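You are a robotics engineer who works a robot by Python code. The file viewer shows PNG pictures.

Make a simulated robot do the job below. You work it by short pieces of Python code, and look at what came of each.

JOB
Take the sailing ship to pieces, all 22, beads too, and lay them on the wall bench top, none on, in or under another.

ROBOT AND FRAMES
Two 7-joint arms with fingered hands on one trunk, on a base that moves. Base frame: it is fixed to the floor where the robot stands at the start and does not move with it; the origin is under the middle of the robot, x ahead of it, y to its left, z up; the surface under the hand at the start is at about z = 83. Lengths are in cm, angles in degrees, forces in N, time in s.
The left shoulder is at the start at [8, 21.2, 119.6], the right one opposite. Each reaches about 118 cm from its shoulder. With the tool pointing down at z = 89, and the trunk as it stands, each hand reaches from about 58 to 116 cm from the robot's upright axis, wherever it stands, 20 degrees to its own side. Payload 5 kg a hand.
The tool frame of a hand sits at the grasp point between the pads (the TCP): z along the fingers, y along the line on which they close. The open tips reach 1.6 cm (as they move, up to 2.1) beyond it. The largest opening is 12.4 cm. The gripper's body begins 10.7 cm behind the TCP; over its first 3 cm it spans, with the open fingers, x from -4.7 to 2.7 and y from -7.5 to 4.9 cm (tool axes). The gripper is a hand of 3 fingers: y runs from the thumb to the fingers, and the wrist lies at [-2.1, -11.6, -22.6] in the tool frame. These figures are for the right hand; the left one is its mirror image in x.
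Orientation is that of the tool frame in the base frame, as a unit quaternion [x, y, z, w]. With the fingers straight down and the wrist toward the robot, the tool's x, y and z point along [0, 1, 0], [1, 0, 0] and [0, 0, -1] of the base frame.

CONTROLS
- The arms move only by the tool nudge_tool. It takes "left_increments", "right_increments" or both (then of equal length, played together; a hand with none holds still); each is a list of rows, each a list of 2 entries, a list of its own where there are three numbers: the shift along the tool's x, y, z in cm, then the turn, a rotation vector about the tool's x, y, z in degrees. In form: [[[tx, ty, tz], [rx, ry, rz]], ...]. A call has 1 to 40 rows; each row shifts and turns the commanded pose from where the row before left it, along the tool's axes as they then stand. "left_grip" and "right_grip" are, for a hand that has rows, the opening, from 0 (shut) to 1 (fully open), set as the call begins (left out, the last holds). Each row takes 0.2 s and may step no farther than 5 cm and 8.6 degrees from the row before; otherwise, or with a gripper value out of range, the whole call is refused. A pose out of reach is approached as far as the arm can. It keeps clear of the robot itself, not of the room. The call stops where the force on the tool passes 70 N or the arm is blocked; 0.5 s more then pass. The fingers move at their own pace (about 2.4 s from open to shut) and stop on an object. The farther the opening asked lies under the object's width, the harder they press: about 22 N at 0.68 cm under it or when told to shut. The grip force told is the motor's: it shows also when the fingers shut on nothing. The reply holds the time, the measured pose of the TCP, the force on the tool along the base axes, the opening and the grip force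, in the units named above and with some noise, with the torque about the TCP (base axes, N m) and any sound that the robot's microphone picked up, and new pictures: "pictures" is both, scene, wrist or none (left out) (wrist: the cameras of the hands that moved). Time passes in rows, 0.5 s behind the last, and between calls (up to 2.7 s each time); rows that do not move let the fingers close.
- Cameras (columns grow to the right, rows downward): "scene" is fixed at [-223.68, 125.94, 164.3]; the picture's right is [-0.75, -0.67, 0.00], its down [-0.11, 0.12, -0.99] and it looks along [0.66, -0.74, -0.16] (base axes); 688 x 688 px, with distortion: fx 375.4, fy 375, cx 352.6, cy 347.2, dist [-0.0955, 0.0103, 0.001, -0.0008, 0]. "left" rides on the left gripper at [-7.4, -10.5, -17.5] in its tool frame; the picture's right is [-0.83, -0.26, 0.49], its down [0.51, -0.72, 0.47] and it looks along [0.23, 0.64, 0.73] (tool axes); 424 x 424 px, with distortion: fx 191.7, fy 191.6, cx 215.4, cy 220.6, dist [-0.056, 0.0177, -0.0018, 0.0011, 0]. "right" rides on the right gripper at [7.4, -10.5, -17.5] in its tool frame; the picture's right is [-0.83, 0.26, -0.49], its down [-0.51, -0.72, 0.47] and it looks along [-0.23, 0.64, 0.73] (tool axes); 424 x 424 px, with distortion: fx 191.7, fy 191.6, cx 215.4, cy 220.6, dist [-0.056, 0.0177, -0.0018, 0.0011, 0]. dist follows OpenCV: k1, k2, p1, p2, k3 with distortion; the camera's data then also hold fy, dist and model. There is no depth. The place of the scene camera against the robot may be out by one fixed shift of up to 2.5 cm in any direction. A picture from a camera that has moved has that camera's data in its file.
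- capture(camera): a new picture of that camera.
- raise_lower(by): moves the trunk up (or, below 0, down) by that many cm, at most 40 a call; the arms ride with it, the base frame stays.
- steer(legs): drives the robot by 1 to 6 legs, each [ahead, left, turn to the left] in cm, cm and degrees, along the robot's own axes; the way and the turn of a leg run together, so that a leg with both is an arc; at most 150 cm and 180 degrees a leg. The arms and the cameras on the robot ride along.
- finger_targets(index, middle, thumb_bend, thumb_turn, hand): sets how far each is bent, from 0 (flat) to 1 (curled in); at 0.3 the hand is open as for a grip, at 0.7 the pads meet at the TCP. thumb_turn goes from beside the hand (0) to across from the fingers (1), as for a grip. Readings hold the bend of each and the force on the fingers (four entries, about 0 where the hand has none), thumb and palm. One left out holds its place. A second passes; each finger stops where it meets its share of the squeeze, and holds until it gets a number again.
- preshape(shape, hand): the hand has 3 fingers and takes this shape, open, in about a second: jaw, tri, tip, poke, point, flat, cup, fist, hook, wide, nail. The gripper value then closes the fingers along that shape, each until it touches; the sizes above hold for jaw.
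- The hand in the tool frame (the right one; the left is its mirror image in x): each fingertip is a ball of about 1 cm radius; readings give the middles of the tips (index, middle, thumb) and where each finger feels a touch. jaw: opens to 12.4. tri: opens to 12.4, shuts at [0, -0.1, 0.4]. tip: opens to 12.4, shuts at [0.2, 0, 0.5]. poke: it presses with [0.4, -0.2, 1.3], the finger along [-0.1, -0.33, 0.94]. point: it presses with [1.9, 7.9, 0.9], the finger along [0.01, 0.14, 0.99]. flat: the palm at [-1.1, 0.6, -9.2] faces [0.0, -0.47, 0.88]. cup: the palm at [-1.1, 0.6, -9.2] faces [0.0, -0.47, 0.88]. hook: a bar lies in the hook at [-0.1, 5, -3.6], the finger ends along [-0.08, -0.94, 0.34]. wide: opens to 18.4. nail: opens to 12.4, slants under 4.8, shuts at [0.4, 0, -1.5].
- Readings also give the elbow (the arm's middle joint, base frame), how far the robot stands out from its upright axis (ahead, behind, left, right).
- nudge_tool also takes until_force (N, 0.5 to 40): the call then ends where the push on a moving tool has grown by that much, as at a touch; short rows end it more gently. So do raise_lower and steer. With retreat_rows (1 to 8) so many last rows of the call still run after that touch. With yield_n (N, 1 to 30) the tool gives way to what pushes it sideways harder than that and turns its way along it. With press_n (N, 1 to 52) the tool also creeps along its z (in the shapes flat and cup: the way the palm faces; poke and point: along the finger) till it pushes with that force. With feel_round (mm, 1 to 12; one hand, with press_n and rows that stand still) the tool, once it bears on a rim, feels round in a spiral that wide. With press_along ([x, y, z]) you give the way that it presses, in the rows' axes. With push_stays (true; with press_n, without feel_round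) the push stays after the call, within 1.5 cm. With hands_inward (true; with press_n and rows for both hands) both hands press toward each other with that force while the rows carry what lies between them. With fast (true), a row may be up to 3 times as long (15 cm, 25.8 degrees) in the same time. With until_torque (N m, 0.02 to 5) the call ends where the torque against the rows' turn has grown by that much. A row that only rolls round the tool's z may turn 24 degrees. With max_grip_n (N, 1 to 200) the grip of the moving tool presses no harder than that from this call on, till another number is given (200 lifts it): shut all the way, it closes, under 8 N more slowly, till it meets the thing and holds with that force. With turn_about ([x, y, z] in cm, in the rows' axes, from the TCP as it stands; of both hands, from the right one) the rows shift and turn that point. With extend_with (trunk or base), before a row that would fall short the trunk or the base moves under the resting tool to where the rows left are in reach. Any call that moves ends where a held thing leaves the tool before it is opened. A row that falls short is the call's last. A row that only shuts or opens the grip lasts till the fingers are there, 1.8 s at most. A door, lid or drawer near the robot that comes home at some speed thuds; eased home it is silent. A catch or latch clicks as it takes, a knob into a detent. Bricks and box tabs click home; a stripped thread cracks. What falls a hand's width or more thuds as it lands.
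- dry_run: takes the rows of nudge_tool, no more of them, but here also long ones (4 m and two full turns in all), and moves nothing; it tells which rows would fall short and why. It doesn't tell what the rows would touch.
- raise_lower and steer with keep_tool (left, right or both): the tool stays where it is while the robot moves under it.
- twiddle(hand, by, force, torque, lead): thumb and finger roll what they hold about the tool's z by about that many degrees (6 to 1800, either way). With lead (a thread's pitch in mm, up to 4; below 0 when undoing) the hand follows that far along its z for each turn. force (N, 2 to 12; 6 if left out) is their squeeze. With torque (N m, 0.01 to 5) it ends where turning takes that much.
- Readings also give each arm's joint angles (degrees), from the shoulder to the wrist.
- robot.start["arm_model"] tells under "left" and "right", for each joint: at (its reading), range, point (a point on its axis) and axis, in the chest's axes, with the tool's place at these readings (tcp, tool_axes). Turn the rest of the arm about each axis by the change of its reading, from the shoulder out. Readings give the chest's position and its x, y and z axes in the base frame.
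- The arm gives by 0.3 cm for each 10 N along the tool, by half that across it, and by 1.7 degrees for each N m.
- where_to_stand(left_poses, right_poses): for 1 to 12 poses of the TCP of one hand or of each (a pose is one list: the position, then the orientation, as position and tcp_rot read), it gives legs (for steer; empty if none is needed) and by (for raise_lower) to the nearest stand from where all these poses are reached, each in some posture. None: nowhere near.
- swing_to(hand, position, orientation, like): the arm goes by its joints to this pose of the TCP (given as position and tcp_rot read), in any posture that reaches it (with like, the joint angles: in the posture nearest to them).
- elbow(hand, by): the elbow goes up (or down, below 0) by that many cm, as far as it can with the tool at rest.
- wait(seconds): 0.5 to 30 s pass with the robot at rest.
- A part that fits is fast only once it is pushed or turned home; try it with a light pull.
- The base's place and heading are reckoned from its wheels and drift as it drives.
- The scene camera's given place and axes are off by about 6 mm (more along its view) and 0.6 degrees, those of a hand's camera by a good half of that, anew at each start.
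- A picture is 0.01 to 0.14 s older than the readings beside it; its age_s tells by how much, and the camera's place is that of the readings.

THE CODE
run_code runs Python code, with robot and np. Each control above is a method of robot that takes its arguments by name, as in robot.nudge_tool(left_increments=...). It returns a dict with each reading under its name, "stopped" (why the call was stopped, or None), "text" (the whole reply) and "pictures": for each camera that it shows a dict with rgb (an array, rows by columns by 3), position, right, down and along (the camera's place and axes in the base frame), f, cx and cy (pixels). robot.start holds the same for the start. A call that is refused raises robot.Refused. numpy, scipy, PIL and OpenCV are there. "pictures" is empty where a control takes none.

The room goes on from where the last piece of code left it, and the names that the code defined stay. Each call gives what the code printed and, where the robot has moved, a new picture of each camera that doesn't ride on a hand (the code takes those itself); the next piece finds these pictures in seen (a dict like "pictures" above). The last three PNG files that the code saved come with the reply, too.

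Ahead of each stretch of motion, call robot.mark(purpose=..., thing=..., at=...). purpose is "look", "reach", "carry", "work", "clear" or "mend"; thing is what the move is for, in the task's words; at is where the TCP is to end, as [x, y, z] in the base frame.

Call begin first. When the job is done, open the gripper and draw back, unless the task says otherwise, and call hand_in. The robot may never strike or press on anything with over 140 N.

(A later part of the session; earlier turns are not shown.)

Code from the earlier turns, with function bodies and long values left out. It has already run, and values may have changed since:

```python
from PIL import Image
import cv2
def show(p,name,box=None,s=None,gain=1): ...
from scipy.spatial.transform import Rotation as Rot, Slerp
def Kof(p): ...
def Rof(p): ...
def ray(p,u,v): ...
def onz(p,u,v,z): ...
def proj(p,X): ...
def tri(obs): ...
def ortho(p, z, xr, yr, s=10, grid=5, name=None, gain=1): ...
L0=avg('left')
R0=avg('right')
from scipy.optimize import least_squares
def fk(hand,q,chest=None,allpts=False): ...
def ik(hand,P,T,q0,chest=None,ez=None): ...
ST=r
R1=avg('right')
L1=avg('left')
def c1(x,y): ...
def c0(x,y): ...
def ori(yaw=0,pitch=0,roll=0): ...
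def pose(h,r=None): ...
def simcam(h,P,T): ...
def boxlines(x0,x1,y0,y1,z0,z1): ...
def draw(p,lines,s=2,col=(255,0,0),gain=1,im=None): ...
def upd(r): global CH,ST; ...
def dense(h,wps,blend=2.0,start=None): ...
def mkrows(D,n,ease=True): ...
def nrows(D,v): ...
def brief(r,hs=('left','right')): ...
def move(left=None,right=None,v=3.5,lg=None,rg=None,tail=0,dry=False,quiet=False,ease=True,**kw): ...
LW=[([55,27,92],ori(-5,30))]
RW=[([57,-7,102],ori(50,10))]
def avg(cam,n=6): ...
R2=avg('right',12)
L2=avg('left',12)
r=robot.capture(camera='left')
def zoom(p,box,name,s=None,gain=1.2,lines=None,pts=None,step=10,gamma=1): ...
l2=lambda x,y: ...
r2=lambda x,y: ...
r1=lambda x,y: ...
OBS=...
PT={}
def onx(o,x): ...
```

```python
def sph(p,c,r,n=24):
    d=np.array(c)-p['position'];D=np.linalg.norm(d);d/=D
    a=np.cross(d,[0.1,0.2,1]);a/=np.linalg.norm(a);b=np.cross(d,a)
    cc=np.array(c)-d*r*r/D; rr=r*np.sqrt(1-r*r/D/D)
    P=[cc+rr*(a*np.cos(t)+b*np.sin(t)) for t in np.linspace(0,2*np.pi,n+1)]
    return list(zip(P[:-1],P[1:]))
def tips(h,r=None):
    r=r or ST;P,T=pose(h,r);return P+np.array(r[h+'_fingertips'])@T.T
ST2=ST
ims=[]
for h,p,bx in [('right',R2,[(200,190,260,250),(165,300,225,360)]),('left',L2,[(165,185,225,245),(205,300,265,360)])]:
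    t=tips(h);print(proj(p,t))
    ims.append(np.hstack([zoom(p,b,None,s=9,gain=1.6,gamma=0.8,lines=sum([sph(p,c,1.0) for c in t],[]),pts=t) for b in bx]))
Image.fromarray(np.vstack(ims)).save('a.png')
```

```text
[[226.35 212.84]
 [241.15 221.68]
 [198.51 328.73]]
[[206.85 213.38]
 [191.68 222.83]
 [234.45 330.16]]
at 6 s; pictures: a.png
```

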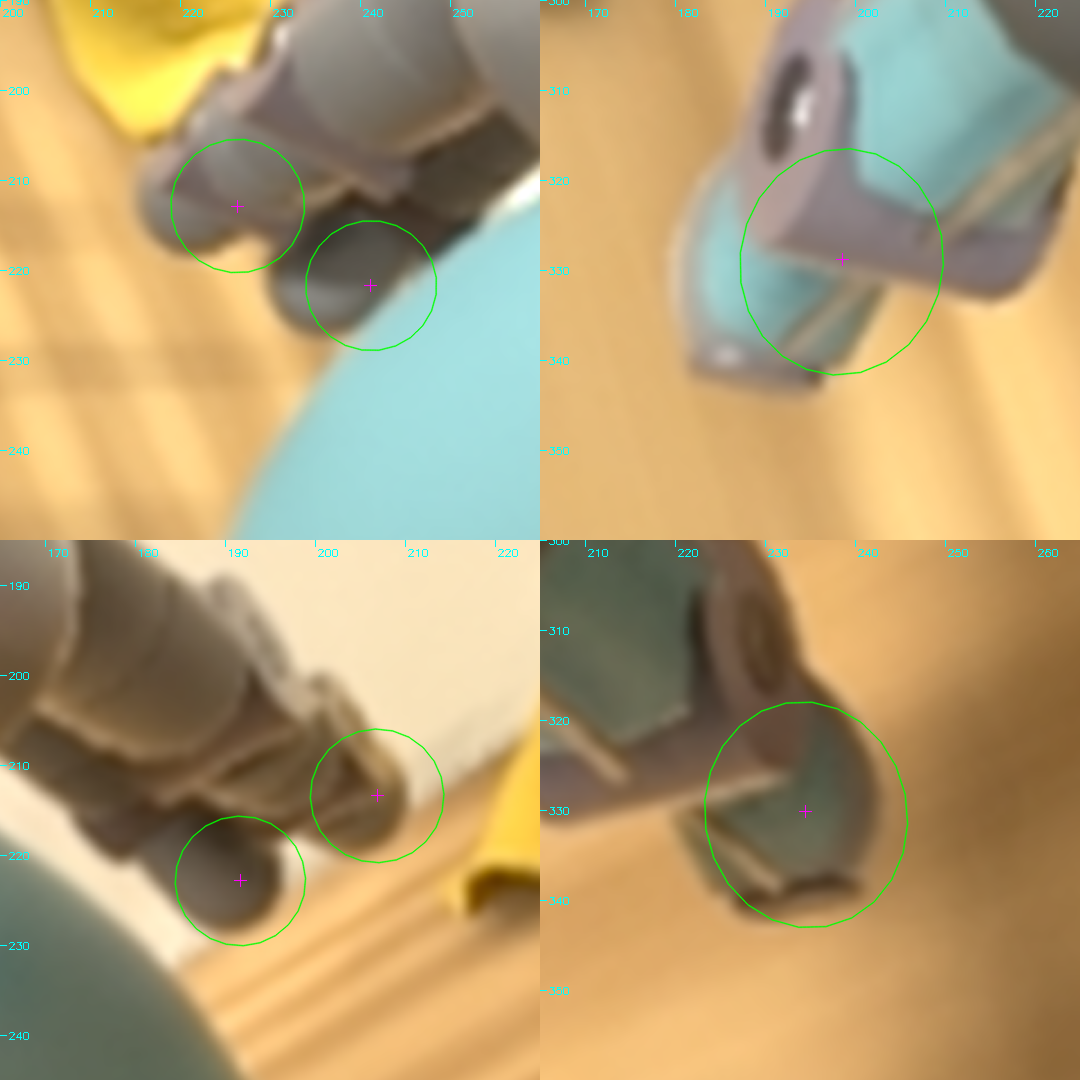

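```python
R1['hand']='right';L1['hand']='left';R0['hand']='right';L0['hand']='left'
def corr(p,c):
    q=dict(p);A=Rof(p)
    q['position']=p['position']+A.T@c[:3]
    B=Rot.from_rotvec(np.radians(c[3:6])).as_matrix()@A
    q['right'],q['down'],q['along']=B;return q
TIPOBS=[(R2,'right',ST2,0,(221.3,212.3)),(R2,'right',ST2,1,(236,221.3)),(R2,'right',ST2,2,(189,332)),(L2,'left',ST2,0,(204.2,213.6)),(L2,'left',ST2,1,(190.3,222.3)),(L2,'left',ST2,2,(233,331))]
def bundle(OBS,TIPOBS,verbose=True):
    pics=[];
    for o in OBS.values():
        for p,u,v in o:
            if not any(p is q for q in pics): pics.append(p)
    for t in TIPOBS:
        if not any(t[0] is q for q in pics): pics.append(t[0])
    idx=lambda p:[i for i,q in enumerate(pics) if q is p][0]
    keys=list(OBS);n=len(pics)
    x0=np.r_[np.zeros(12+6*n+9),np.concatenate([tri(OBS[k])[0] for k in keys])]
    def f(x,out=False):
        C={'left':x[:6],'right':x[6:12]};N=x[12:12+6*n].reshape(n,6);M=x[12+6*n:21+6*n].reshape(3,3);X=x[21+6*n:].reshape(-1,3)
        ps=[corr(p,C[p['hand']]+N[i]) for i,p in enumerate(pics)]
        e=[x[:12]/0.35,(N/[.07,.07,.07,.12,.12,.12]).ravel(),M.ravel()/0.15];res={}
        for k,Xk in zip(keys,X):
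            w=0.35 if k[0] in 'yg' and len(k)==2 else 1.0
            d=np.array([proj(ps[idx(p)],Xk)[0]-[u,v] for p,u,v in OBS[k]]);res[k]=(Xk,d);e.append(d.ravel()/w)
        for j,(p,h,r,i,uv) in enumerate(TIPOBS):
            P,T=pose(h,r);t=np.array(r[h+'_fingertips'][i])+M[i]*([-1,1,1] if h=='left' else [1,1,1])
            d=proj(ps[idx(p)],P+T@t)[0]-uv;res['tip%d'%j]=(t,d);e.append(d/(1.5 if i==2 else 0.6))
        return (C,M,res) if out else np.concatenate(e)
    s=least_squares(f,x0,loss='soft_l1',f_scale=2)
    C,M,res=f(s.x,True)
    if verbose:
        print(C,M)
        for k,(X,d) in res.items(): print(k,X,np.round(d,1).tolist())
    return C,{k:v[0] for k,v in res.items()}
CAL,PT=bundle(OBS,TIPOBS)
```

```text
{'left': array([ 0.12, -0.05, -0.21,  0.03, -0.28,  0.31]), 'right': array([ 0.62, -0.01,  0.3 ,  0.12,  0.05, -0.06])} [[-0.03  0.01 -0.03]
 [ 0.06  0.02  0.01]
 [ 0.05 -0.13  0.04]]
y1 [56.58  3.77 97.42] [[0.1, 0.0], [0.1, -0.1], [-0.1, -0.0]]
y2 [56.58  8.81 99.79] [[-0.1, -0.1], [-0.1, 0.2], [-0.1, 0.0]]
y3 [56.59 13.77 95.79] [[-0.1, 0.0], [-0.0, 0.0], [0.1, 0.1]]
g2 [56.6  17.73 90.99] [[-0.1, -0.1], [-0.1, 0.3], [-0.2, -0.0]]
g1 [56.76  0.74 89.28] [[-0.0, 0.0], [0.0, -0.0]]
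red2corner [52.46  8.01 89.4 ] [[-0.2, -0.1], [0.1, 0.2], [-0.2, 0.5]]
white3corner [53.21 13.06 89.33] [[-0.1, -0.1], [-0.6, 0.2], [0.3, -0.5]]
yard2top [54.16  7.96 98.71] [[0.2, 0.1], [0.2, -0.3]]
yard2mid [53.4   7.95 96.34] [[0.1, 0.1], [0.1, -0.2]]
yard2low [52.62  7.94 93.2 ] [[-0.1, -0.1], [-0.2, 0.2]]
yard3top [54.17 12.91 94.76] [[0.0, 0.0], [0.0, -0.1]]
yard2far [58.98  7.95 98.88] [[-0.3, 0.1], [0.3, -0.3]]
yard1far [59.85  3.02 96.39] [[-0.2, 0.0], [0.1, -0.5], [0.1, -0.0]]
bow [56.66 -4.25 88.02] [[1.0, -0.2], [-0.8, 1.4]]
cabin [54.89 19.18 90.62] [[0.5, 0.6], [-0.1, -1.6], [1.1, -0.6]]
aftdeck [54.05 15.53 87.99] [[-0.1, -0.1], [-0.6, 0.3], [0.1, -0.5]]
sterncorner [54.47 20.15 88.08] [[1.3, 0.6], [2.5, -4.3], [-0.2, -0.0]]
tip0 [0.86 7.09 0.38] [0.3, 0.0]
tip1 [-1.55  7.23  0.46] [0.1, -0.3]
tip2 [ 0.1  -7.38  0.24] [0.2, -0.4]
tip3 [-0.93  7.13  0.38] [0.5, 0.0]
tip4 [1.58 7.25 0.52] [-0.1, 0.4]
tip5 [-0.03 -7.34  0.25] [-0.7, -0.4]
at 6 s; pictures: none, as the robot has not moved
```

```python
def C_(p): return corr(p,CAL[p['hand']])
cL2=C_(L2);cR2=C_(R2);cR1=C_(R1)
l2c=lambda x,y:(cL2,255+x/5,70+y/5)
for n,uv in dict(m2top=(337,203),m2topR=(398,153),m2j1=(380,308),m2j1R=(440,265),m2j2=(437,453),m2j2R=(497,412),m2j3=(503,622),m2j3R=(553,580),m2b=(518,656),m2bR=(568,622),m1top=(617,158),m1topR=(683,110),m1j=(662,308),m1j2=(706,484),m1b=(727,528),m3top=(195,520),m3topR=(250,483),m3j=(243,613),m3j2=(305,738),m3b=(325,775)).items():
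    print(n,onx(l2c(*uv),55.92),end='; ')
MX=56.6;MY={1:3.78,2:8.79,3:13.78}
def sleeve(m,z0,z1,w=0.67): return boxlines(MX-w,MX+w,MY[m]-w,MY[m]+w,z0,z1)
LN=sleeve(2,88.1,89.3)+sleeve(2,89.3,93.4)+sleeve(2,93.4,96.6)+sleeve(2,96.6,99)+sleeve(1,88.1,89.3)+sleeve(1,89.3,93.4)+sleeve(1,93.4,96.6)+sleeve(3,88.1,89.3)+sleeve(3,89.3,92.6)+sleeve(3,92.6,95)
LN+=boxlines(51.1,62.1,-3.7,21.3,83.3,84.9)
def beads(p): return sum([sph(p,PT[k],0.75) for k in ['y1','y2','y3']],[])+sum([sph(p,PT[k],0.7) for k in ['g1','g2']],[])
zoom(cL2,(255,70,424,310),'a.png',s=5,lines=LN+beads(cL2));zoom(cR2,(90,155,200,305),'b.png',s=8,lines=LN+beads(cR2));
```

```text
m2top [55.92  9.54 98.77]; m2topR [55.92  8.2  98.9 ]; m2j1 [55.92  9.53 96.61]; m2j1R [55.92  8.2  96.67]; m2j2 [55.92  9.54 93.38]; m2j2R [55.92  8.16 93.43]; m2j3 [55.92  9.52 89.12]; m2j3R [55.92  8.24 89.37]; m2b [55.92  9.48 88.17]; m2bR [55.92  8.23 88.25]; m1top [55.92  4.56 96.51]; m1topR [55.92  3.23 96.58]; m1j [55.92  4.53 93.41]; m1j2 [55.92  4.65 89.41]; m1b [55.92  4.48 88.19]; m3top [55.92 14.43 95.01]; m3topR [55.92 13.14 95.04]; m3j [55.92 14.4  92.67]; m3j2 [55.92 14.38 89.24]; m3b [55.92 14.34 88.12];
at 6 s; pictures: a.png, b.png
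```

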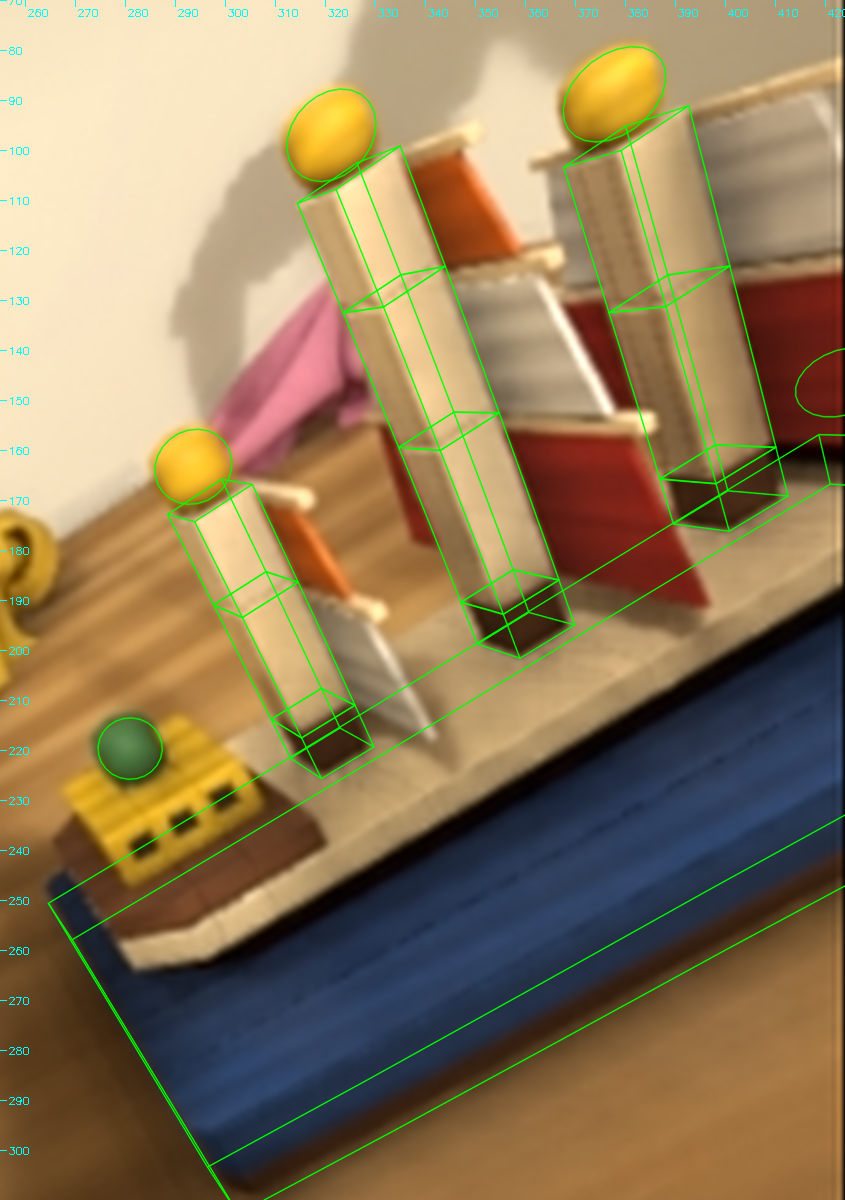

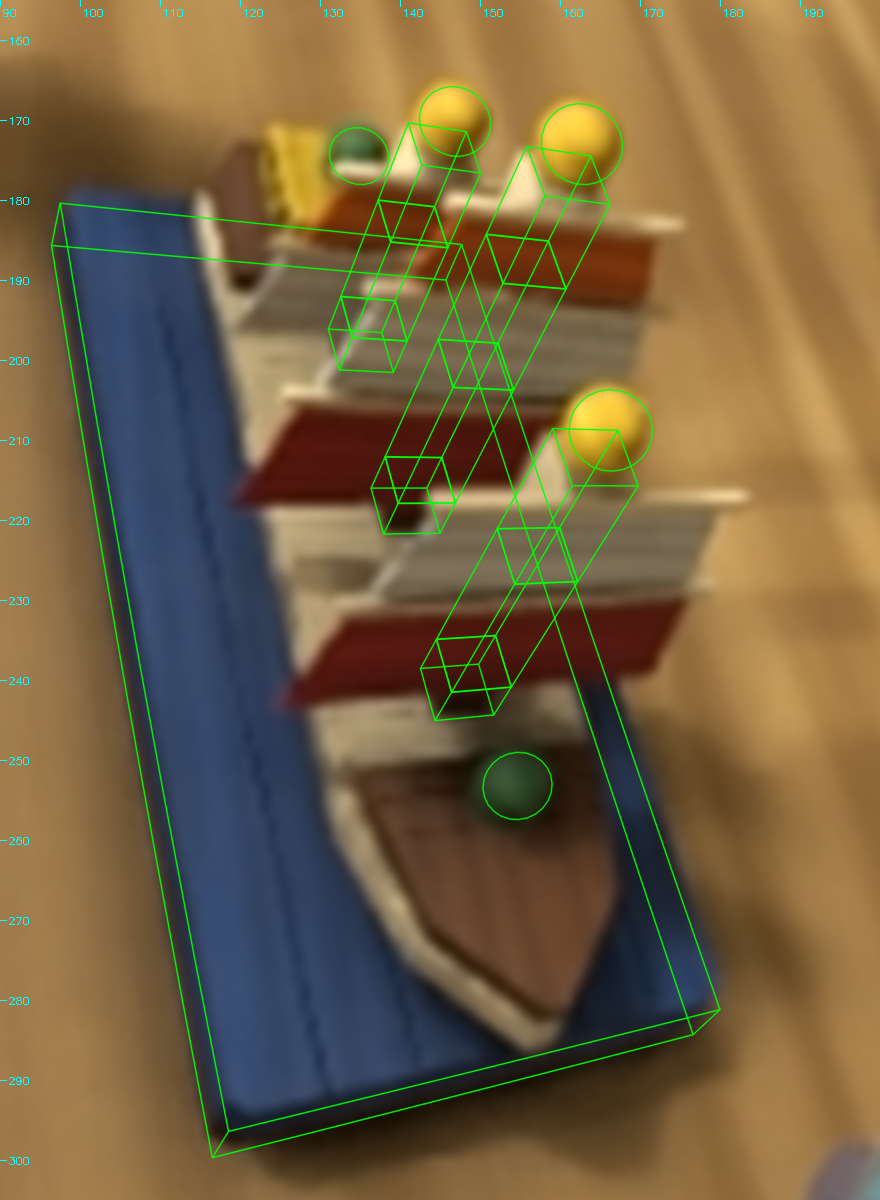

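```python
robot.mark(purpose="reach",thing="ship's base (left finger) and main mast bead (right pinch)",at=[56.6,8.8,100.2])
r=upd(robot.preshape(shape='poke',hand='left'));print(r['left_fingertips'],r['left_bend'])
r=upd(robot.preshape(shape='tip',hand='right'));print(r['right_fingertips'],r['right_bend']);brief(r)
R3=avg('right');L3=avg('left');ST3=ST
zoom(C_(R3),(0,0,424,424),'a.png',s=2,pts=tips('right'),step=50);zoom(C_(L3),(0,0,424,424),'b.png',s=2,pts=tips('left'),step=50);
```

```text
[[-0.37, 0.84, 0.61], [1.34, -0.43, -5.37], [-1.42, -0.31, -4.43]] [0.65, 0.91, 1.0, 0.94]
[[0.07, 7.08, 0.37], [-1.29, -0.4, -5.07], [0.05, -7.25, 0.2]] [0.31, 0.9, 0.3, 0.97]
left pos [55.18, 26.81, 92.01] F [0.3, 0.1, 0.5] M [-0.02, 0.01, -0.01] gap 0.01 gf 0.1 ff [0.0, 0.0, 0.0, 0.1, 0.0, 0.1] elb [14.38, 65.2, 85.99]
right pos [57.05, -7.11, 102.11] F [-1.0, 0.6, -0.4] M [0.01, 0.0, 0.04] gap 11.63 gf 0.1 ff [0.0, 0.0, 0.0, 0.0, 0.0, 0.0] elb [13.65, -39.59, 103.7]
at 13 s; pictures: scene, a.png, b.png
```

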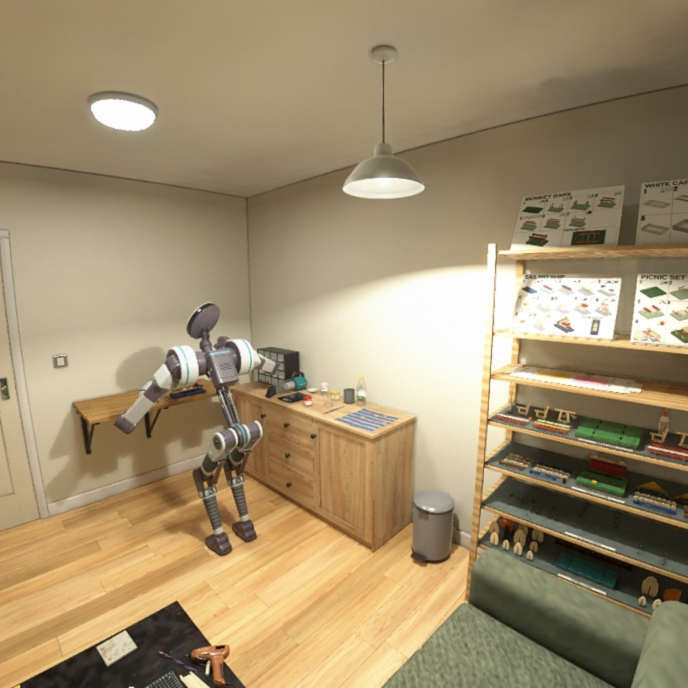

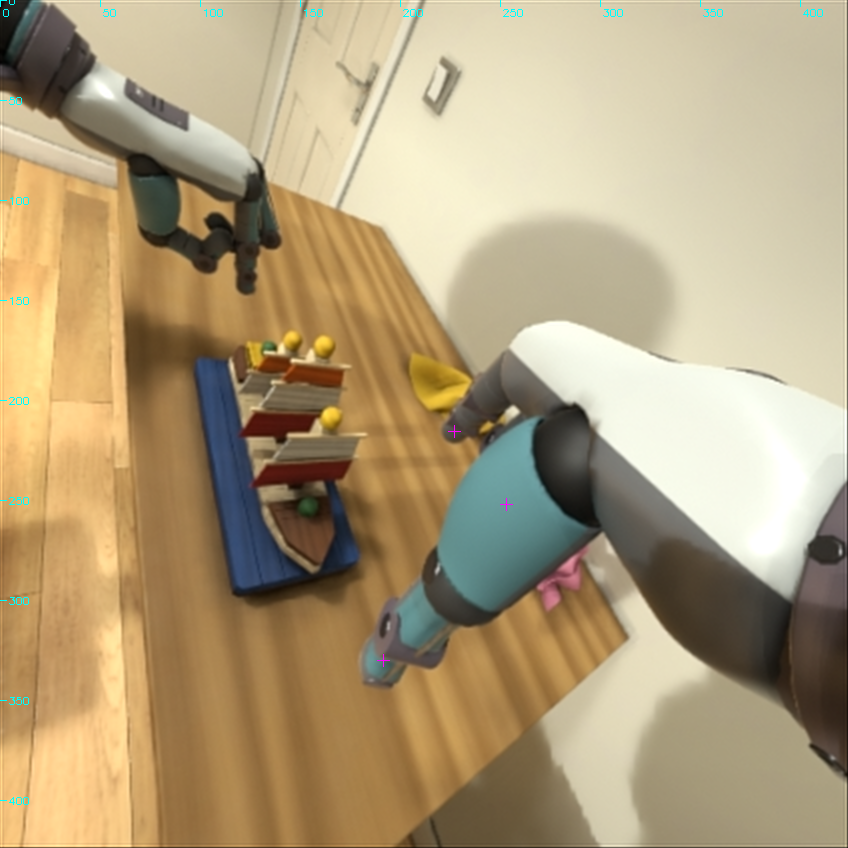

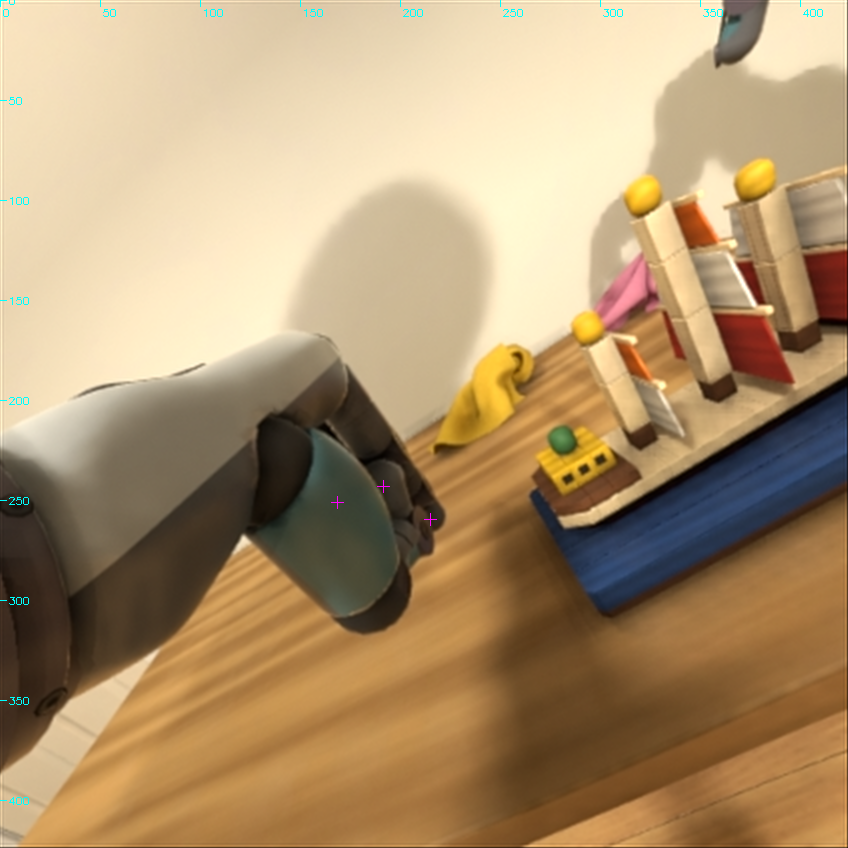

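```python
def planeview(p,O,U,V,ur,vr,s=30,name=None,gain=1.5,gamma=0.8,grid=2):
    us=np.arange(ur[0],ur[1],1/s);vs=np.arange(vr[0],vr[1],1/s);A,B=np.meshgrid(us,vs)
    X=np.array(O)+A.reshape(-1,1)*np.array(U)+B.reshape(-1,1)*np.array(V)
    uv=proj(p,X).reshape(A.shape+(2,)).astype(np.float32)
    im=cv2.remap(np.clip(255*(p['rgb']*gain/255)**gamma,0,255).astype(np.uint8),uv[...,0],uv[...,1],cv2.INTER_CUBIC);ov=im.copy()
    for u in np.arange(np.ceil(ur[0]/grid)*grid,ur[1],grid):
        c=int(round((u-ur[0])*s));cv2.line(ov,(c,0),(c,im.shape[0]),(255,255,255),1)
    for v in np.arange(np.ceil(vr[0]/grid)*grid,vr[1],grid):
        c=int(round((v-vr[0])*s));cv2.line(ov,(0,c),(im.shape[1],c),(255,255,255),1)
    im=cv2.addWeighted(ov,.3,im,.7,0)
    for u in np.arange(np.ceil(ur[0]/grid)*grid,ur[1],grid): cv2.putText(im,'%g'%u,(int((u-ur[0])*s)+2,12),0,.4,(0,0,255),1)
    for v in np.arange(np.ceil(vr[0]/grid)*grid,vr[1],grid): cv2.putText(im,'%g'%v,(2,int((v-vr[0])*s)-2),0,.4,(0,0,255),1)
    if name: Image.fromarray(im).save(name)
    return im
P,T=pose('left')
a=planeview(cR2,P-0.5*T[:,0],T[:,1],T[:,2],(-12,10),(-18,3),s=28);b=planeview(C_(R3),P-0.5*T[:,0],T[:,1],T[:,2],(-12,10),(-18,3),s=28)
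Image.fromarray(np.hstack([a,b])).save('a.png');print(T.T@(cR2['position']-P))
```

```text
[-40.27   5.53 -26.32]
at 13 s; pictures: a.png
```

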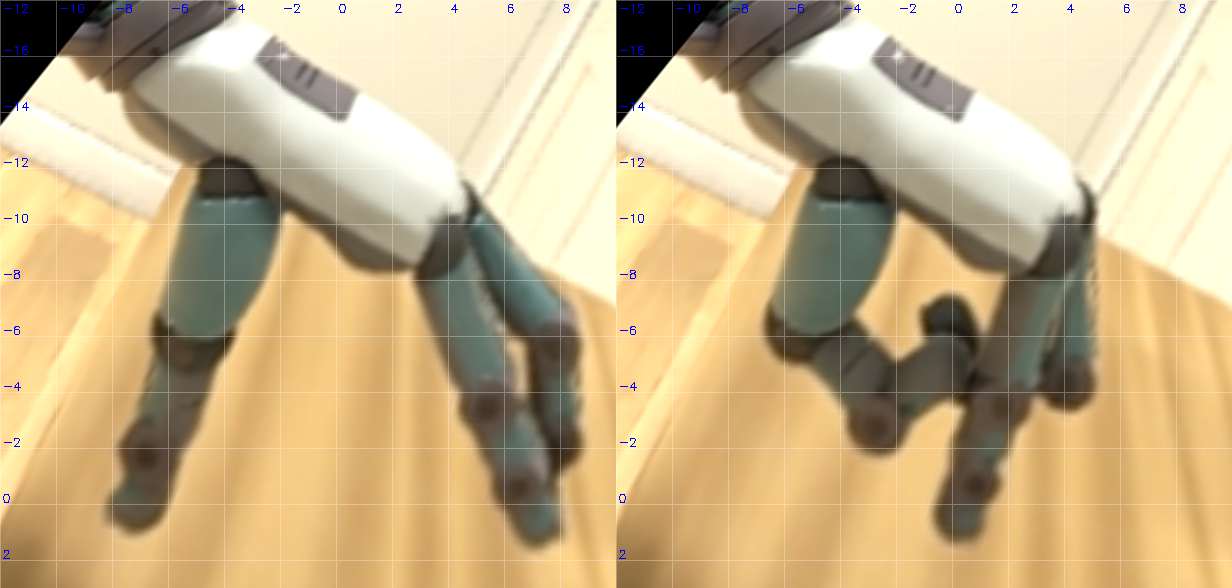

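```python
# ori(yaw,0,roll): roll>0 tilts about the closing axis
for o in [(90,0,30),(90,0,-30),(-90,0,30),(-90,0,-30)]:
    T=ori(*o);print(o,'z',T[:,2],'up in tool',T.T@[0,0,1])
q0=np.array(ST['right_joint angles'])
for o in [(90,0,-30),(-90,0,-30),(-90,0,-40)]:
  for P in [[56.6,8.8,101],[56.6,3.8,89.5],[56.6,13.8,89.5],[72,-15,85],[70,10,85]]:
    for ez in [95,108,120]:
        best=None
        for qq in [q0,np.array([90,30,-50,100,-30,-90,120]),np.array([90,30,-50,100,60,-90,150])]:
            q,e,el=ik('right',np.array(P),ori(*o),qq,None,ez)
            if best is None or e<best[1]-0.05: best=(q,e,el)
        print(o,P,np.round(best[0]),round(best[1],2),np.round(best[2]))
```

```text
(90, 0, 30) z [-0.5   0.   -0.87] up in tool [ 0.5   0.   -0.87]
(90, 0, -30) z [ 0.5  -0.   -0.87] up in tool [-0.5   0.   -0.87]
(-90, 0, 30) z [ 0.5   0.   -0.87] up in tool [ 0.5   0.   -0.87]
(-90, 0, -30) z [-0.5  -0.   -0.87] up in tool [-0.5   0.   -0.87]
(90, 0, -30) [56.6, 8.8, 101] [ 78.  36. -29. 113.  70. -83. -49.] 0.0 [ 22. -28.  95.]
(90, 0, -30) [56.6, 8.8, 101] [ 96.  51. -56. 113.  81. -63. -44.] 0.0 [ 21. -36. 108.]
(90, 0, -30) [56.6, 8.8, 101] [120.  55. -87. 113.  90. -46. -42.] 0.0 [ 20. -38. 120.]
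(90, 0, -30) [56.6, 3.8, 89.5] [ 70.  47. -36. 111.  73. -67. -57.] 0.0 [ 15. -34.  95.]
(90, 0, -30) [56.6, 3.8, 89.5] [ 93.  58. -67. 111.  83. -48. -52.] 0.0 [ 16. -39. 108.]
(90, 0, -30) [56.6, 3.8, 89.5] [ 122.   59. -104.  111.   92.  -32.  -51.] 0.0 [ 18. -40. 119.]
(90, 0, -30) [56.6, 13.8, 89.5] [ 77.  40. -46. 111.  65. -66. -47.] 0.0 [ 20. -29.  95.]
(90, 0, -30) [56.6, 13.8, 89.5] [ 99.  49. -74. 111.  73. -48. -39.] 0.0 [ 22. -34. 108.]
(90, 0, -30) [56.6, 13.8, 89.5] [ 122.   49. -104.  111.   78.  -32.  -32.] 0.0 [ 24. -35. 120.]
(90, 0, -30) [72, -15, 85] [ 76.  39. -24.  73.  81. -75. -92.] 0.0 [ 20. -30.  95.]
(90, 0, -30) [72, -15, 85] [ 95.  53. -67.  73. 109. -55. -94.] 0.0 [ 20. -37. 108.]
(90, 0, -30) [72, -15, 85] [ 121.   53. -110.   73.  138.  -41. -106.] 0.0 [ 22. -37. 119.]
(90, 0, -30) [70, 10, 85] [ 81.  33. -44.  87.  71. -63. -66.] 0.0 [ 24. -24.  95.]
(90, 0, -30) [70, 10, 85] [101.  42. -78.  87.  89. -44. -62.] 0.0 [ 26. -30. 108.]
(90, 0, -30) [70, 10, 85] [ 122.   41. -109.   87.  109.  -27.  -66.] 0.0 [ 29. -29. 119.]
(-90, 0, -30) [56.6, 8.8, 101] [ 142.   12. -127.   72.  114. -115.  126.] 0.11 [ 35.  -8. 135.]
(-90, 0, -30) [56.6, 8.8, 101] [ 142.   12. -127.   72.  114. -115.  126.] 0.08 [ 35.  -8. 135.]
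(-90, 0, -30) [56.6, 8.8, 101] [ 142.   12. -127.   72.  114. -115.  126.] 0.04 [ 35.  -8. 135.]
(-90, 0, -30) [56.6, 3.8, 89.5] [ 129.   20. -118.   73.  100. -115.  128.] 0.09 [ 36. -14. 125.]
(-90, 0, -30) [56.6, 3.8, 89.5] [ 129.   20. -118.   73.  100. -115.  128.] 0.05 [ 36. -14. 125.]
(-90, 0, -30) [56.6, 3.8, 89.5] [ 129.   20. -118.   73.  100. -115.  128.] 0.02 [ 36. -14. 125.]
(-90, 0, -30) [56.6, 13.8, 89.5] [ 129.    9. -119.   67.  106. -115.  132.] 0.09 [ 38.  -5. 125.]
(-90, 0, -30) [56.6, 13.8, 89.5] [ 129.    9. -119.   67.  106. -115.  131.] 0.05 [ 38.  -5. 125.]
(-90, 0, -30) [56.6, 13.8, 89.5] [ 129.    9. -119.   67.  106. -115.  131.] 0.02 [ 38.  -5. 125.]
(-90, 0, -30) [72, -15, 85] [ 103.    4.  -13.   18.  -28. -114.   71.] 0.27 [ 37.  -3. 109.]
(-90, 0, -30) [72, -15, 85] [ 108.    7.  -51.   13.   12. -113.   77.] 0.1 [ 37.  -4. 111.]
(-90, 0, -30) [72, -15, 85] [ 117.    7. -134.   15.   97. -105.   84.] 0.14 [ 38.  -4. 114.]
(-90, 0, -30) [70, 10, 85] [ 114.  -12. -147.    5.  114. -113.   92.] 0.63 [ 36.  12. 111.]
(-90, 0, -30) [70, 10, 85] [ 113.  -10. -116.    8.   83. -115.   94.] 0.59 [ 36.  11. 112.]
(-90, 0, -30) [70, 10, 85] [ 114.   -9. -117.   10.   85. -115.   95.] 0.59 [ 36.  10. 113.]
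(-90, 0, -40) [56.6, 8.8, 101] [ 144.    4. -141.   63.  127. -115.  112.] 0.1 [ 35.  -2. 136.]
(-90, 0, -40) [56.6, 8.8, 101] [ 144.    4. -141.   63.  127. -115.  112.] 0.07 [ 35.  -2. 137.]
(-90, 0, -40) [56.6, 8.8, 101] [ 144.    4. -141.   63.  127. -115.  112.] 0.04 [ 35.  -2. 137.]
(-90, 0, -40) [56.6, 3.8, 89.5] [ 131.   13. -129.   64.  111. -115.  117.] 0.08 [ 37.  -9. 126.]
(-90, 0, -40) [56.6, 3.8, 89.5] [ 131.   13. -129.   64.  111. -115.  117.] 0.05 [ 37.  -9. 126.]
(-90, 0, -40) [56.6, 3.8, 89.5] [ 132.   13. -130.   64.  111. -115.  117.] 0.02 [ 37.  -9. 126.]
(-90, 0, -40) [56.6, 13.8, 89.5] [ 131.    2. -133.   57.  119. -115.  119.] 0.08 [ 38.   0. 126.]
(-90, 0, -40) [56.6, 13.8, 89.5] [ 131.    2. -133.   57.  119. -115.  119.] 0.05 [ 38.   0. 126.]
(-90, 0, -40) [56.6, 13.8, 89.5] [ 131.    2. -133.   57.  119. -115.  119.] 0.02 [ 38.   0. 126.]
(-90, 0, -40) [72, -15, 85] [ 109.    6.  -59.    9.   18. -114.   72.] 2.88 [ 37.  -2. 112.]
(-90, 0, -40) [72, -15, 85] [ 110.    6.  -77.    9.   37. -113.   73.] 2.88 [ 38.  -2. 112.]
(-90, 0, -40) [72, -15, 85] [ 110.    6.  -75.    9.   35. -113.   73.] 2.88 [ 38.  -2. 112.]
(-90, 0, -40) [70, 10, 85] [ 116.  -10. -147.   12.  116. -115.   90.] 3.47 [ 37.  10. 113.]
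(-90, 0, -40) [70, 10, 85] [ 116.  -10. -147.   12.  116. -115.   90.] 3.47 [ 37.  10. 113.]
(-90, 0, -40) [70, 10, 85] [ 116.  -10. -147.   13.  116. -115.   90.] 3.47 [ 37.  10. 113.]
at 13 s; pictures: none, as the robot has not moved
```

```python
for o in [(90,0,30),(-90,0,30),(-90,0,40)]:
  for P in [[56.6,8.8,105],[56.6,3.8,89.5],[56.6,13.8,89.5],[72,-15,85],[70,10,85]]:
    for ez in [95,112]:
        best=None
        for qq in [q0,np.array([90,30,-50,100,-30,-90,120])]:
            q,e,el=ik('right',np.array(P),ori(*o),qq,None,ez)
            if best is None or e<best[1]-0.05: best=(q,e,el)
        print(o,P,np.round(best[0]),round(best[1],2),np.round(best[2]))
```

```text
(90, 0, 30) [56.6, 8.8, 105] [  97.   23.  -36.   70.  102. -115.  -29.] 0.04 [ 33. -17. 104.]
(90, 0, 30) [56.6, 8.8, 105] [ 107.   31.  -60.   70.  119. -102.  -34.] 0.0 [ 32. -23. 112.]
(90, 0, 30) [56.6, 3.8, 89.5] [  85.   23.  -30.   67.   90. -115.  -43.] 0.0 [ 28. -18.  96.]
(90, 0, 30) [56.6, 3.8, 89.5] [108.  37. -83.  67. 127. -90. -52.] 0.0 [ 30. -27. 112.]
(90, 0, 30) [56.6, 13.8, 89.5] [  85.   17.  -32.   68.   88. -111.  -38.] 0.0 [ 30. -12.  95.]
(90, 0, 30) [56.6, 13.8, 89.5] [109.  30. -85.  68. 128. -85. -46.] 0.0 [ 33. -22. 112.]
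(90, 0, 30) [72, -15, 85] [ 108.   19.  -42.    9.   78. -110.  -87.] 5.8 [ 36. -14. 112.]
(90, 0, 30) [72, -15, 85] [ 109.   19.  -51.    9.   87. -109.  -87.] 5.8 [ 36. -13. 112.]
(90, 0, 30) [70, 10, 85] [ 106.    3.  -22.   11.   62. -107.  -73.] 1.59 [ 37.  -2. 111.]
(90, 0, 30) [70, 10, 85] [ 108.    4.  -43.    9.   83. -105.  -73.] 1.58 [ 37.  -1. 111.]
(-90, 0, 30) [56.6, 8.8, 105] [  67.  -23.  -10.  112.  -66. -114.   70.] 0.02 [19. 19. 87.]
(-90, 0, 30) [56.6, 8.8, 105] [  67.  -23.  -10.  112.  -66. -114.   70.] 0.06 [19. 19. 87.]
(-90, 0, 30) [56.6, 3.8, 89.5] [  55.   -3.  -18.  113.  -45. -115.   91.] 0.02 [14.  3. 78.]
(-90, 0, 30) [56.6, 3.8, 89.5] [  55.   -3.  -18.  113.  -45. -115.   91.] 0.05 [14.  3. 78.]
(-90, 0, 30) [56.6, 13.8, 89.5] [  52.  -23.  -15.  107.  -63. -105.   87.] 0.02 [10. 19. 80.]
(-90, 0, 30) [56.6, 13.8, 89.5] [  52.  -23.  -15.  107.  -63. -105.   87.] 0.05 [10. 19. 80.]
(-90, 0, 30) [72, -15, 85] [  79.   36.  -46.   89.    9. -101.  126.] 0.0 [ 22. -27.  95.]
(-90, 0, 30) [72, -15, 85] [108.  45. -91.  89.  36. -92. 149.] 0.0 [ 26. -32. 111.]
(-90, 0, 30) [70, 10, 85] [  79.   13.  -48.   86.   -6. -115.  129.] 0.11 [27. -9. 90.]
(-90, 0, 30) [70, 10, 85] [ 111.   23.  -96.   86.   42. -104.  163.] 0.0 [ 35. -16. 112.]
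(-90, 0, 40) [56.6, 8.8, 105] [  62.  -23.  -12.  117.  -65. -106.   77.] 0.02 [16. 19. 84.]
(-90, 0, 40) [56.6, 8.8, 105] [  62.  -23.  -12.  116.  -65. -106.   77.] 0.06 [16. 19. 84.]
(-90, 0, 40) [56.6, 3.8, 89.5] [ 46. -23.  -5. 116. -60. -88.  84.] 0.02 [ 6. 18. 78.]
(-90, 0, 40) [56.6, 3.8, 89.5] [ 46. -23.  -5. 116. -60. -88.  84.] 0.04 [ 6. 18. 78.]
(-90, 0, 40) [56.6, 13.8, 89.5] [ 47. -23. -16. 110. -64. -95.  94.] 0.02 [ 6. 19. 79.]
(-90, 0, 40) [56.6, 13.8, 89.5] [ 47. -23. -16. 110. -64. -95.  94.] 0.04 [ 6. 19. 79.]
(-90, 0, 40) [72, -15, 85] [ 77.  39. -49.  93.   6. -96. 136.] 0.0 [ 20. -29.  95.]
(-90, 0, 40) [72, -15, 85] [107.  47. -94.  93.  29. -88. 159.] 0.0 [ 25. -33. 111.]
(-90, 0, 40) [70, 10, 85] [  86.   21.  -64.   90.    4. -111.  147.] 0.0 [ 29. -15.  95.]
(-90, 0, 40) [70, 10, 85] [ 110.   24.  -99.   90.   35. -103.  172.] 0.0 [ 35. -17. 111.]
at 13 s; pictures: none, as the robot has not moved
```

```python
def at(pt,T,off): return (np.array(pt,float)-T@np.array(off,float),T)
TL=ori(-10,35);IDXL=np.array([-0.37,0.84,0.61])
PIN=np.array([0.15,0,0.45])
LW=[at([51.8,21.5,89.8],TL,IDXL),at([52.4,16.5,87.3],TL,IDXL)]
TB=ori(80,0,10)
RW=[at([56.8,2,105],ori(70,3,7),PIN),at(PT['y2']+[0,0,2.6],TB,PIN)]
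r=move(left=LW,right=RW,dry=True)
if 'every row is in reach' in r['text']:
    move(left=LW,right=RW,rg=0.27,v=3,tail=1)
    print(ST['right_fingertips'],tips('right'),tips('left'))
    R4=avg('right');L4=avg('left');ST4=ST
    zoom(C_(R4),(130,190,290,350),'a.png',pts=np.vstack([tips('right'),PT['y2'],PT['y1'],PT['y3']]));zoom(C_(L4),(150,20,424,320),'b.png',pts=np.vstack([tips('left'),tips('right'),PT['y2'],PT['y1'],PT['y3']]))
```

```text
8 every row is in reach
left fingertips at the last pose, as now bent (base frame): [[51.7, 16.7, 87.1], [48.1, 19.0, 91.6], [48.1, 16.9, 91.1]]
right fingertips at the last pose, as now bent (base frame): [[57.9, 15.7, 102.6], [58.9, 7.9, 108.1], [55.4, 1.7, 102.6]]
left pos [51.31, 17.31, 87.33] F [0.0, -0.2, -0.8] M [-0.01, -0.02, -0.03] gap 0.01 gf 0.1 ff [0.0, 0.0, 0.0, 0.0, 0.0, 0.1] elb [12.56, 59.88, 80.99]
right pos [56.89, 8.79, 102.74] F [0.3, -0.7, -0.7] M [-0.01, -0.02, 0.0] gap 3.15 gf 0.0 ff [0.0, 0.0, 0.0, 0.0, 0.1, 0.0] elb [28.02, -25.8, 104.41]
{"left joints allow a turn about the tool's z of": [310.0, -110.0], "right joints allow a turn about the tool's z of": [220.0, -130.0]}
[[0.09, 2.62, 0.51], [-1.37, -0.35, -5.69], [-0.01, -2.66, 0.27]] [[ 57.17  11.4  102.26]
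 [ 59.12   8.02 108.11]
 [ 56.39   6.18 102.46]] [[51.67 16.81 87.13]
 [48.08 19.26 91.7 ]
 [47.99 17.08 91.16]]
at 17 s; pictures: scene, a.png, b.png
```

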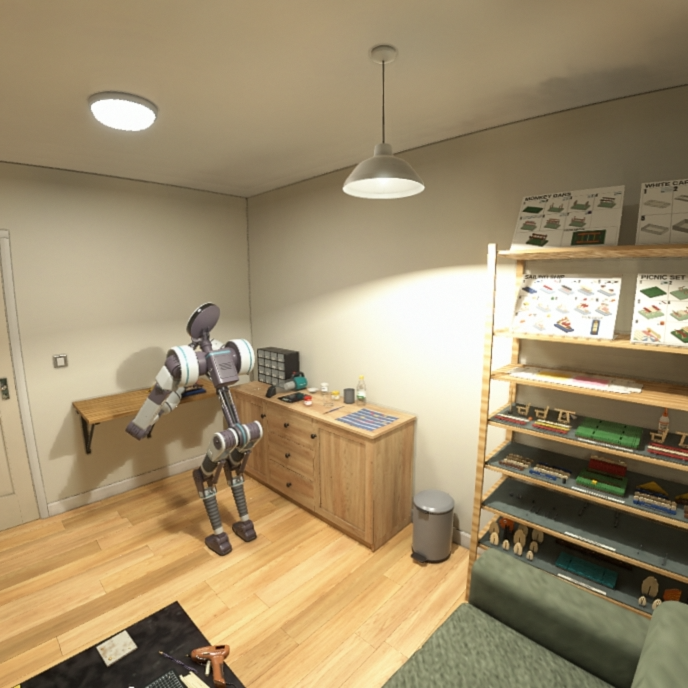

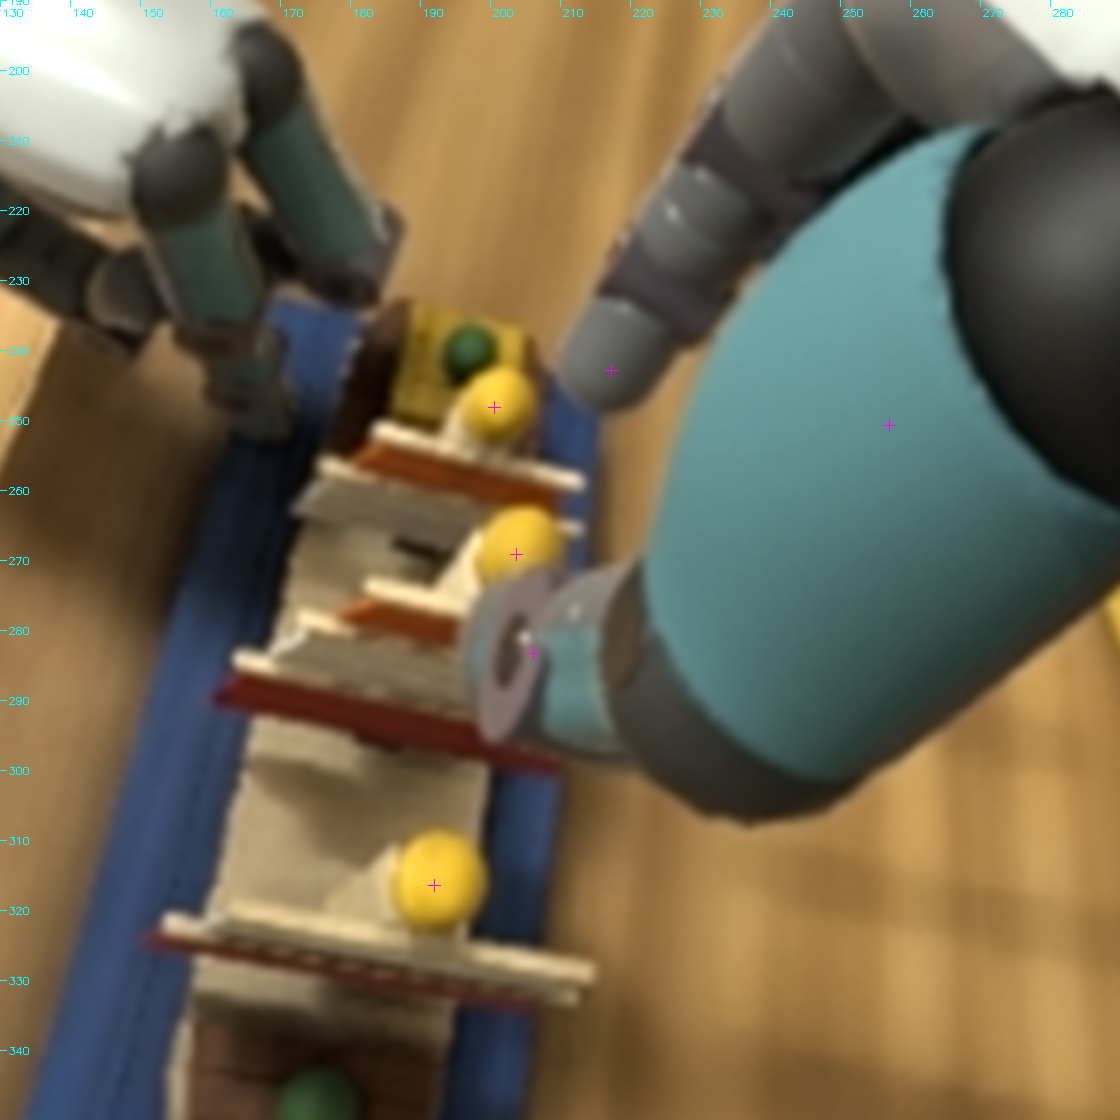

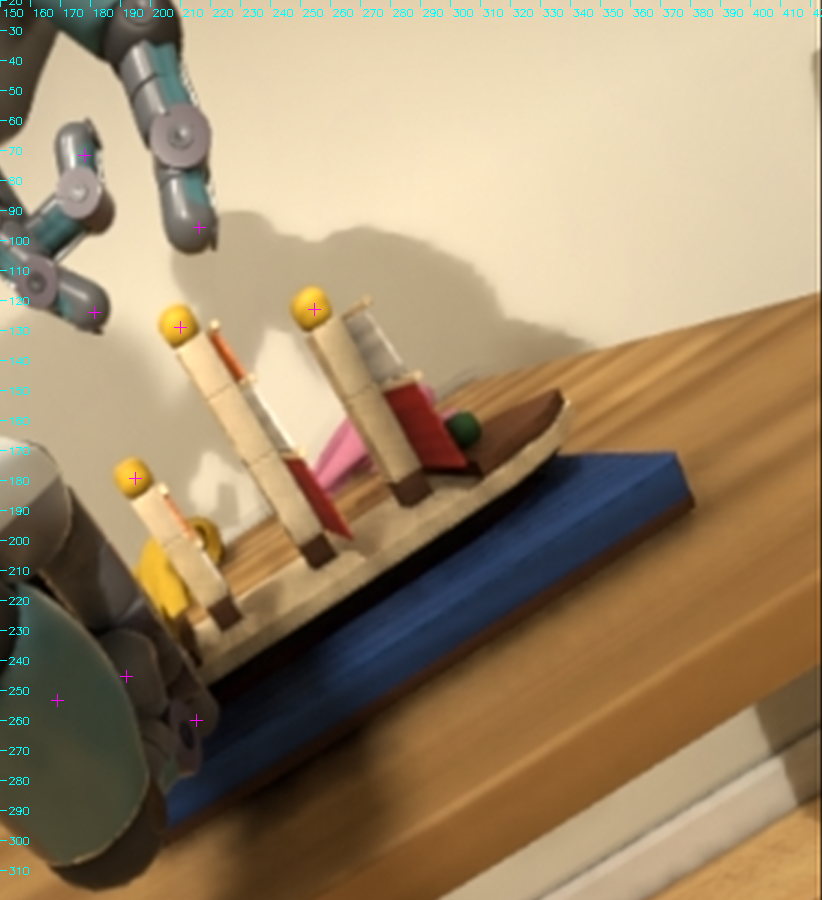

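```python
l4=lambda x,y:(L4,150+x/3,20+y/3); r4=lambda x,y:(R4,130+x/7,190+y/7)
OBS['y1']+=[l4(311,308),r4(439,880)];OBS['y2']+=[l4(178,325),r4(521,551)];OBS['y3']+=[l4(132,477),r4(499,405)]
OBS['g1']+=[l4(463,430)];OBS['g2']+=[r4(470,350)]
TIPOBS+=[(R4,'right',ST4,0,r4(611,364)[1:]),(L4,'right',ST4,0,l4(88,307)[1:]),(L4,'right',ST4,1,l4(77,143)[1:]),(L4,'right',ST4,2,l4(190,226)[1:])]
for k in ['bow','cabin','sterncorner']: OBS.pop(k)
CAL,PT=bundle(OBS,TIPOBS)
print(ST['left_fingertips'])
c=C_(L4)
for n,uv in dict(basetopR=(678,455),basebotR=(696,505),deckbow=(572,402),fdeckbow=(560,392)).items(): print(n,onx((c,)+l4(*uv)[1:],51.1 if 'base' in n else 56.6))
```

```text
{'left': array([ 0.19, -0.06,  0.03,  0.1 , -0.27,  0.04]), 'right': array([ 0.59, -0.06,  0.42,  0.26,  0.12, -0.02])} [[ 0.05  0.01 -0.01]
 [ 0.17 -0.05 -0.05]
 [ 0.06 -0.    0.1 ]]
y1 [56.63  3.85 97.29] [[0.1, 0.0], [0.1, 0.0], [-0.4, -0.1], [0.1, -0.1], [0.1, -0.1]]
y2 [56.63  8.85 99.67] [[-0.1, -0.1], [-0.0, 0.4], [-0.2, 0.0], [-0.2, 0.0], [-0.0, 0.1]]
y3 [56.63 13.8  95.72] [[-0.0, -0.0], [0.1, -0.1], [0.1, 0.0], [0.1, 0.1], [-0.1, -0.2]]
g2 [56.61 17.75 90.98] [[-0.1, -0.1], [-0.0, 0.0], [-0.2, -0.1], [-0.1, 0.3]]
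g1 [56.66  0.68 89.44] [[-0.1, 0.0], [0.5, 0.4], [-0.2, 0.1]]
red2corner [52.53  8.09 89.32] [[0.1, -0.0], [0.3, -0.0], [-0.3, 0.2]]
white3corner [53.26 13.11 89.29] [[0.2, 0.0], [-0.4, -0.1], [0.2, -0.8]]
yard2top [54.21  8.03 98.6 ] [[0.2, 0.1], [0.2, -0.3]]
yard2mid [53.45  8.03 96.24] [[0.1, 0.1], [0.2, -0.3]]
yard2low [52.68  8.02 93.12] [[-0.0, -0.0], [-0.0, 0.0]]
yard3top [54.21 12.95 94.69] [[0.1, 0.1], [0.1, -0.2]]
yard2far [59.    7.98 98.8 ] [[-0.3, 0.0], [0.2, -0.3]]
yard1far [59.9   3.08 96.25] [[-0.2, 0.1], [-0.1, -0.5], [0.1, -0.1]]
aftdeck [54.09 15.57 87.97] [[0.1, 0.0], [-0.4, 0.0], [0.2, -0.7]]
tip0 [0.94 7.09 0.4 ] [0.2, -0.2]
tip1 [-1.44  7.16  0.4 ] [0.1, -0.5]
tip2 [ 0.11 -7.25  0.3 ] [0.7, -0.9]
tip3 [-1.01  7.13  0.4 ] [0.5, -0.0]
tip4 [1.47 7.18 0.46] [-0.1, 0.5]
tip5 [-0.04 -7.21  0.31] [-0.8, -0.3]
tip6 [0.14 2.63 0.5 ] [0.4, 0.1]
tip7 [0.14 2.63 0.5 ] [0.1, 0.0]
tip8 [-1.2  -0.4  -5.74] [0.1, 0.2]
tip9 [ 0.05 -2.66  0.37] [2.0, -1.5]
[[-0.43, 0.25, 0.42], [1.35, -0.37, -5.6], [-0.81, -0.44, -4.99]]
basetopR [51.1  -3.19 85.65]
basebotR [51.1  -3.13 83.54]
deckbow [56.6  -4.26 87.8 ]
fdeckbow [56.6  -3.96 88.5 ]
at 17 s; pictures: none, as the robot has not moved
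```

```python
Z=[[0,0,0],[0,0,0]]
IDXL=np.array(ST['left_fingertips'][0])
robot.mark(purpose="work",thing="steady the ship's base",at=[52.0,17.0,86.6])
r=move(left=[at([52.45,16.5,86.6],TL,IDXL)],v=0.6,until_force=4)
print(tips('left')[0])
dn=[float(x) for x in pose('left')[1].T@[0,0,-1]]
r=upd(robot.nudge_tool(left_increments=[Z]*5,press_n=15,press_along=dn,push_stays=True));brief(r,['left']);print(tips('left')[0],r['left_fingertips'])
print(r['text'][:400])
```

```text
left pos [52.08, 17.0, 86.82] F [-0.1, 0.6, -0.6] M [0.02, 0.01, 0.0] gap 0.01 gf 0.0 ff [0.0, 0.0, 0.1, 0.0, 0.0, 0.0] elb [12.72, 59.86, 81.44]
{"left joints allow a turn about the tool's z of": [310.0, -110.0]}
[52.44 16.5  86.62]
left pos [51.97, 16.84, 86.17] F [0.5, 0.4, 14.4] M [-0.08, -0.07, 0.03] gap 0.01 gf 0.1 ff [15.0, 0.1, 0.0, 0.0, 0.0, 0.0] elb [11.95, 59.86, 80.89]
{'left_mean force': [-0.39, 0.84, 10.75], 'left_still pressing with': 15, 'left_touch': [[-0.43, -0.03, 0.97], None, None], 'right_mean force': [-0.02, -0.05, -0.13], "left joints allow a turn about the tool's z of": [310.0, -110.0]}
[52.41 16.37 85.89] [[-0.39, 0.25, 0.53], [1.35, -0.37, -5.6], [-0.81, -0.44, -4.99]]
time_s: 19.9
left_position: [51.97, 16.84, 86.17]
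left_tcp_rot: [0.728, 0.613, 0.195, 0.236]
left_ft_force: [0.5, 0.4, 14.4]
left_mean force: [-0.39, 0.84, 10.75]
left_still pressing with: 15
left_wrist_torque: [-0.08, -0.07, 0.03]
left_finger_gap: 0.01
left_grasp_force: 0.1
left_shape: poke
left_bend: [0.7, 0.93, 1.0, 1.0]
left_finger forces: [15.0, 0.1, 0.0, 0.0, 0.0, 0.0]
left_fingertips: [[-0.
at 20 s; pictures: scene
```

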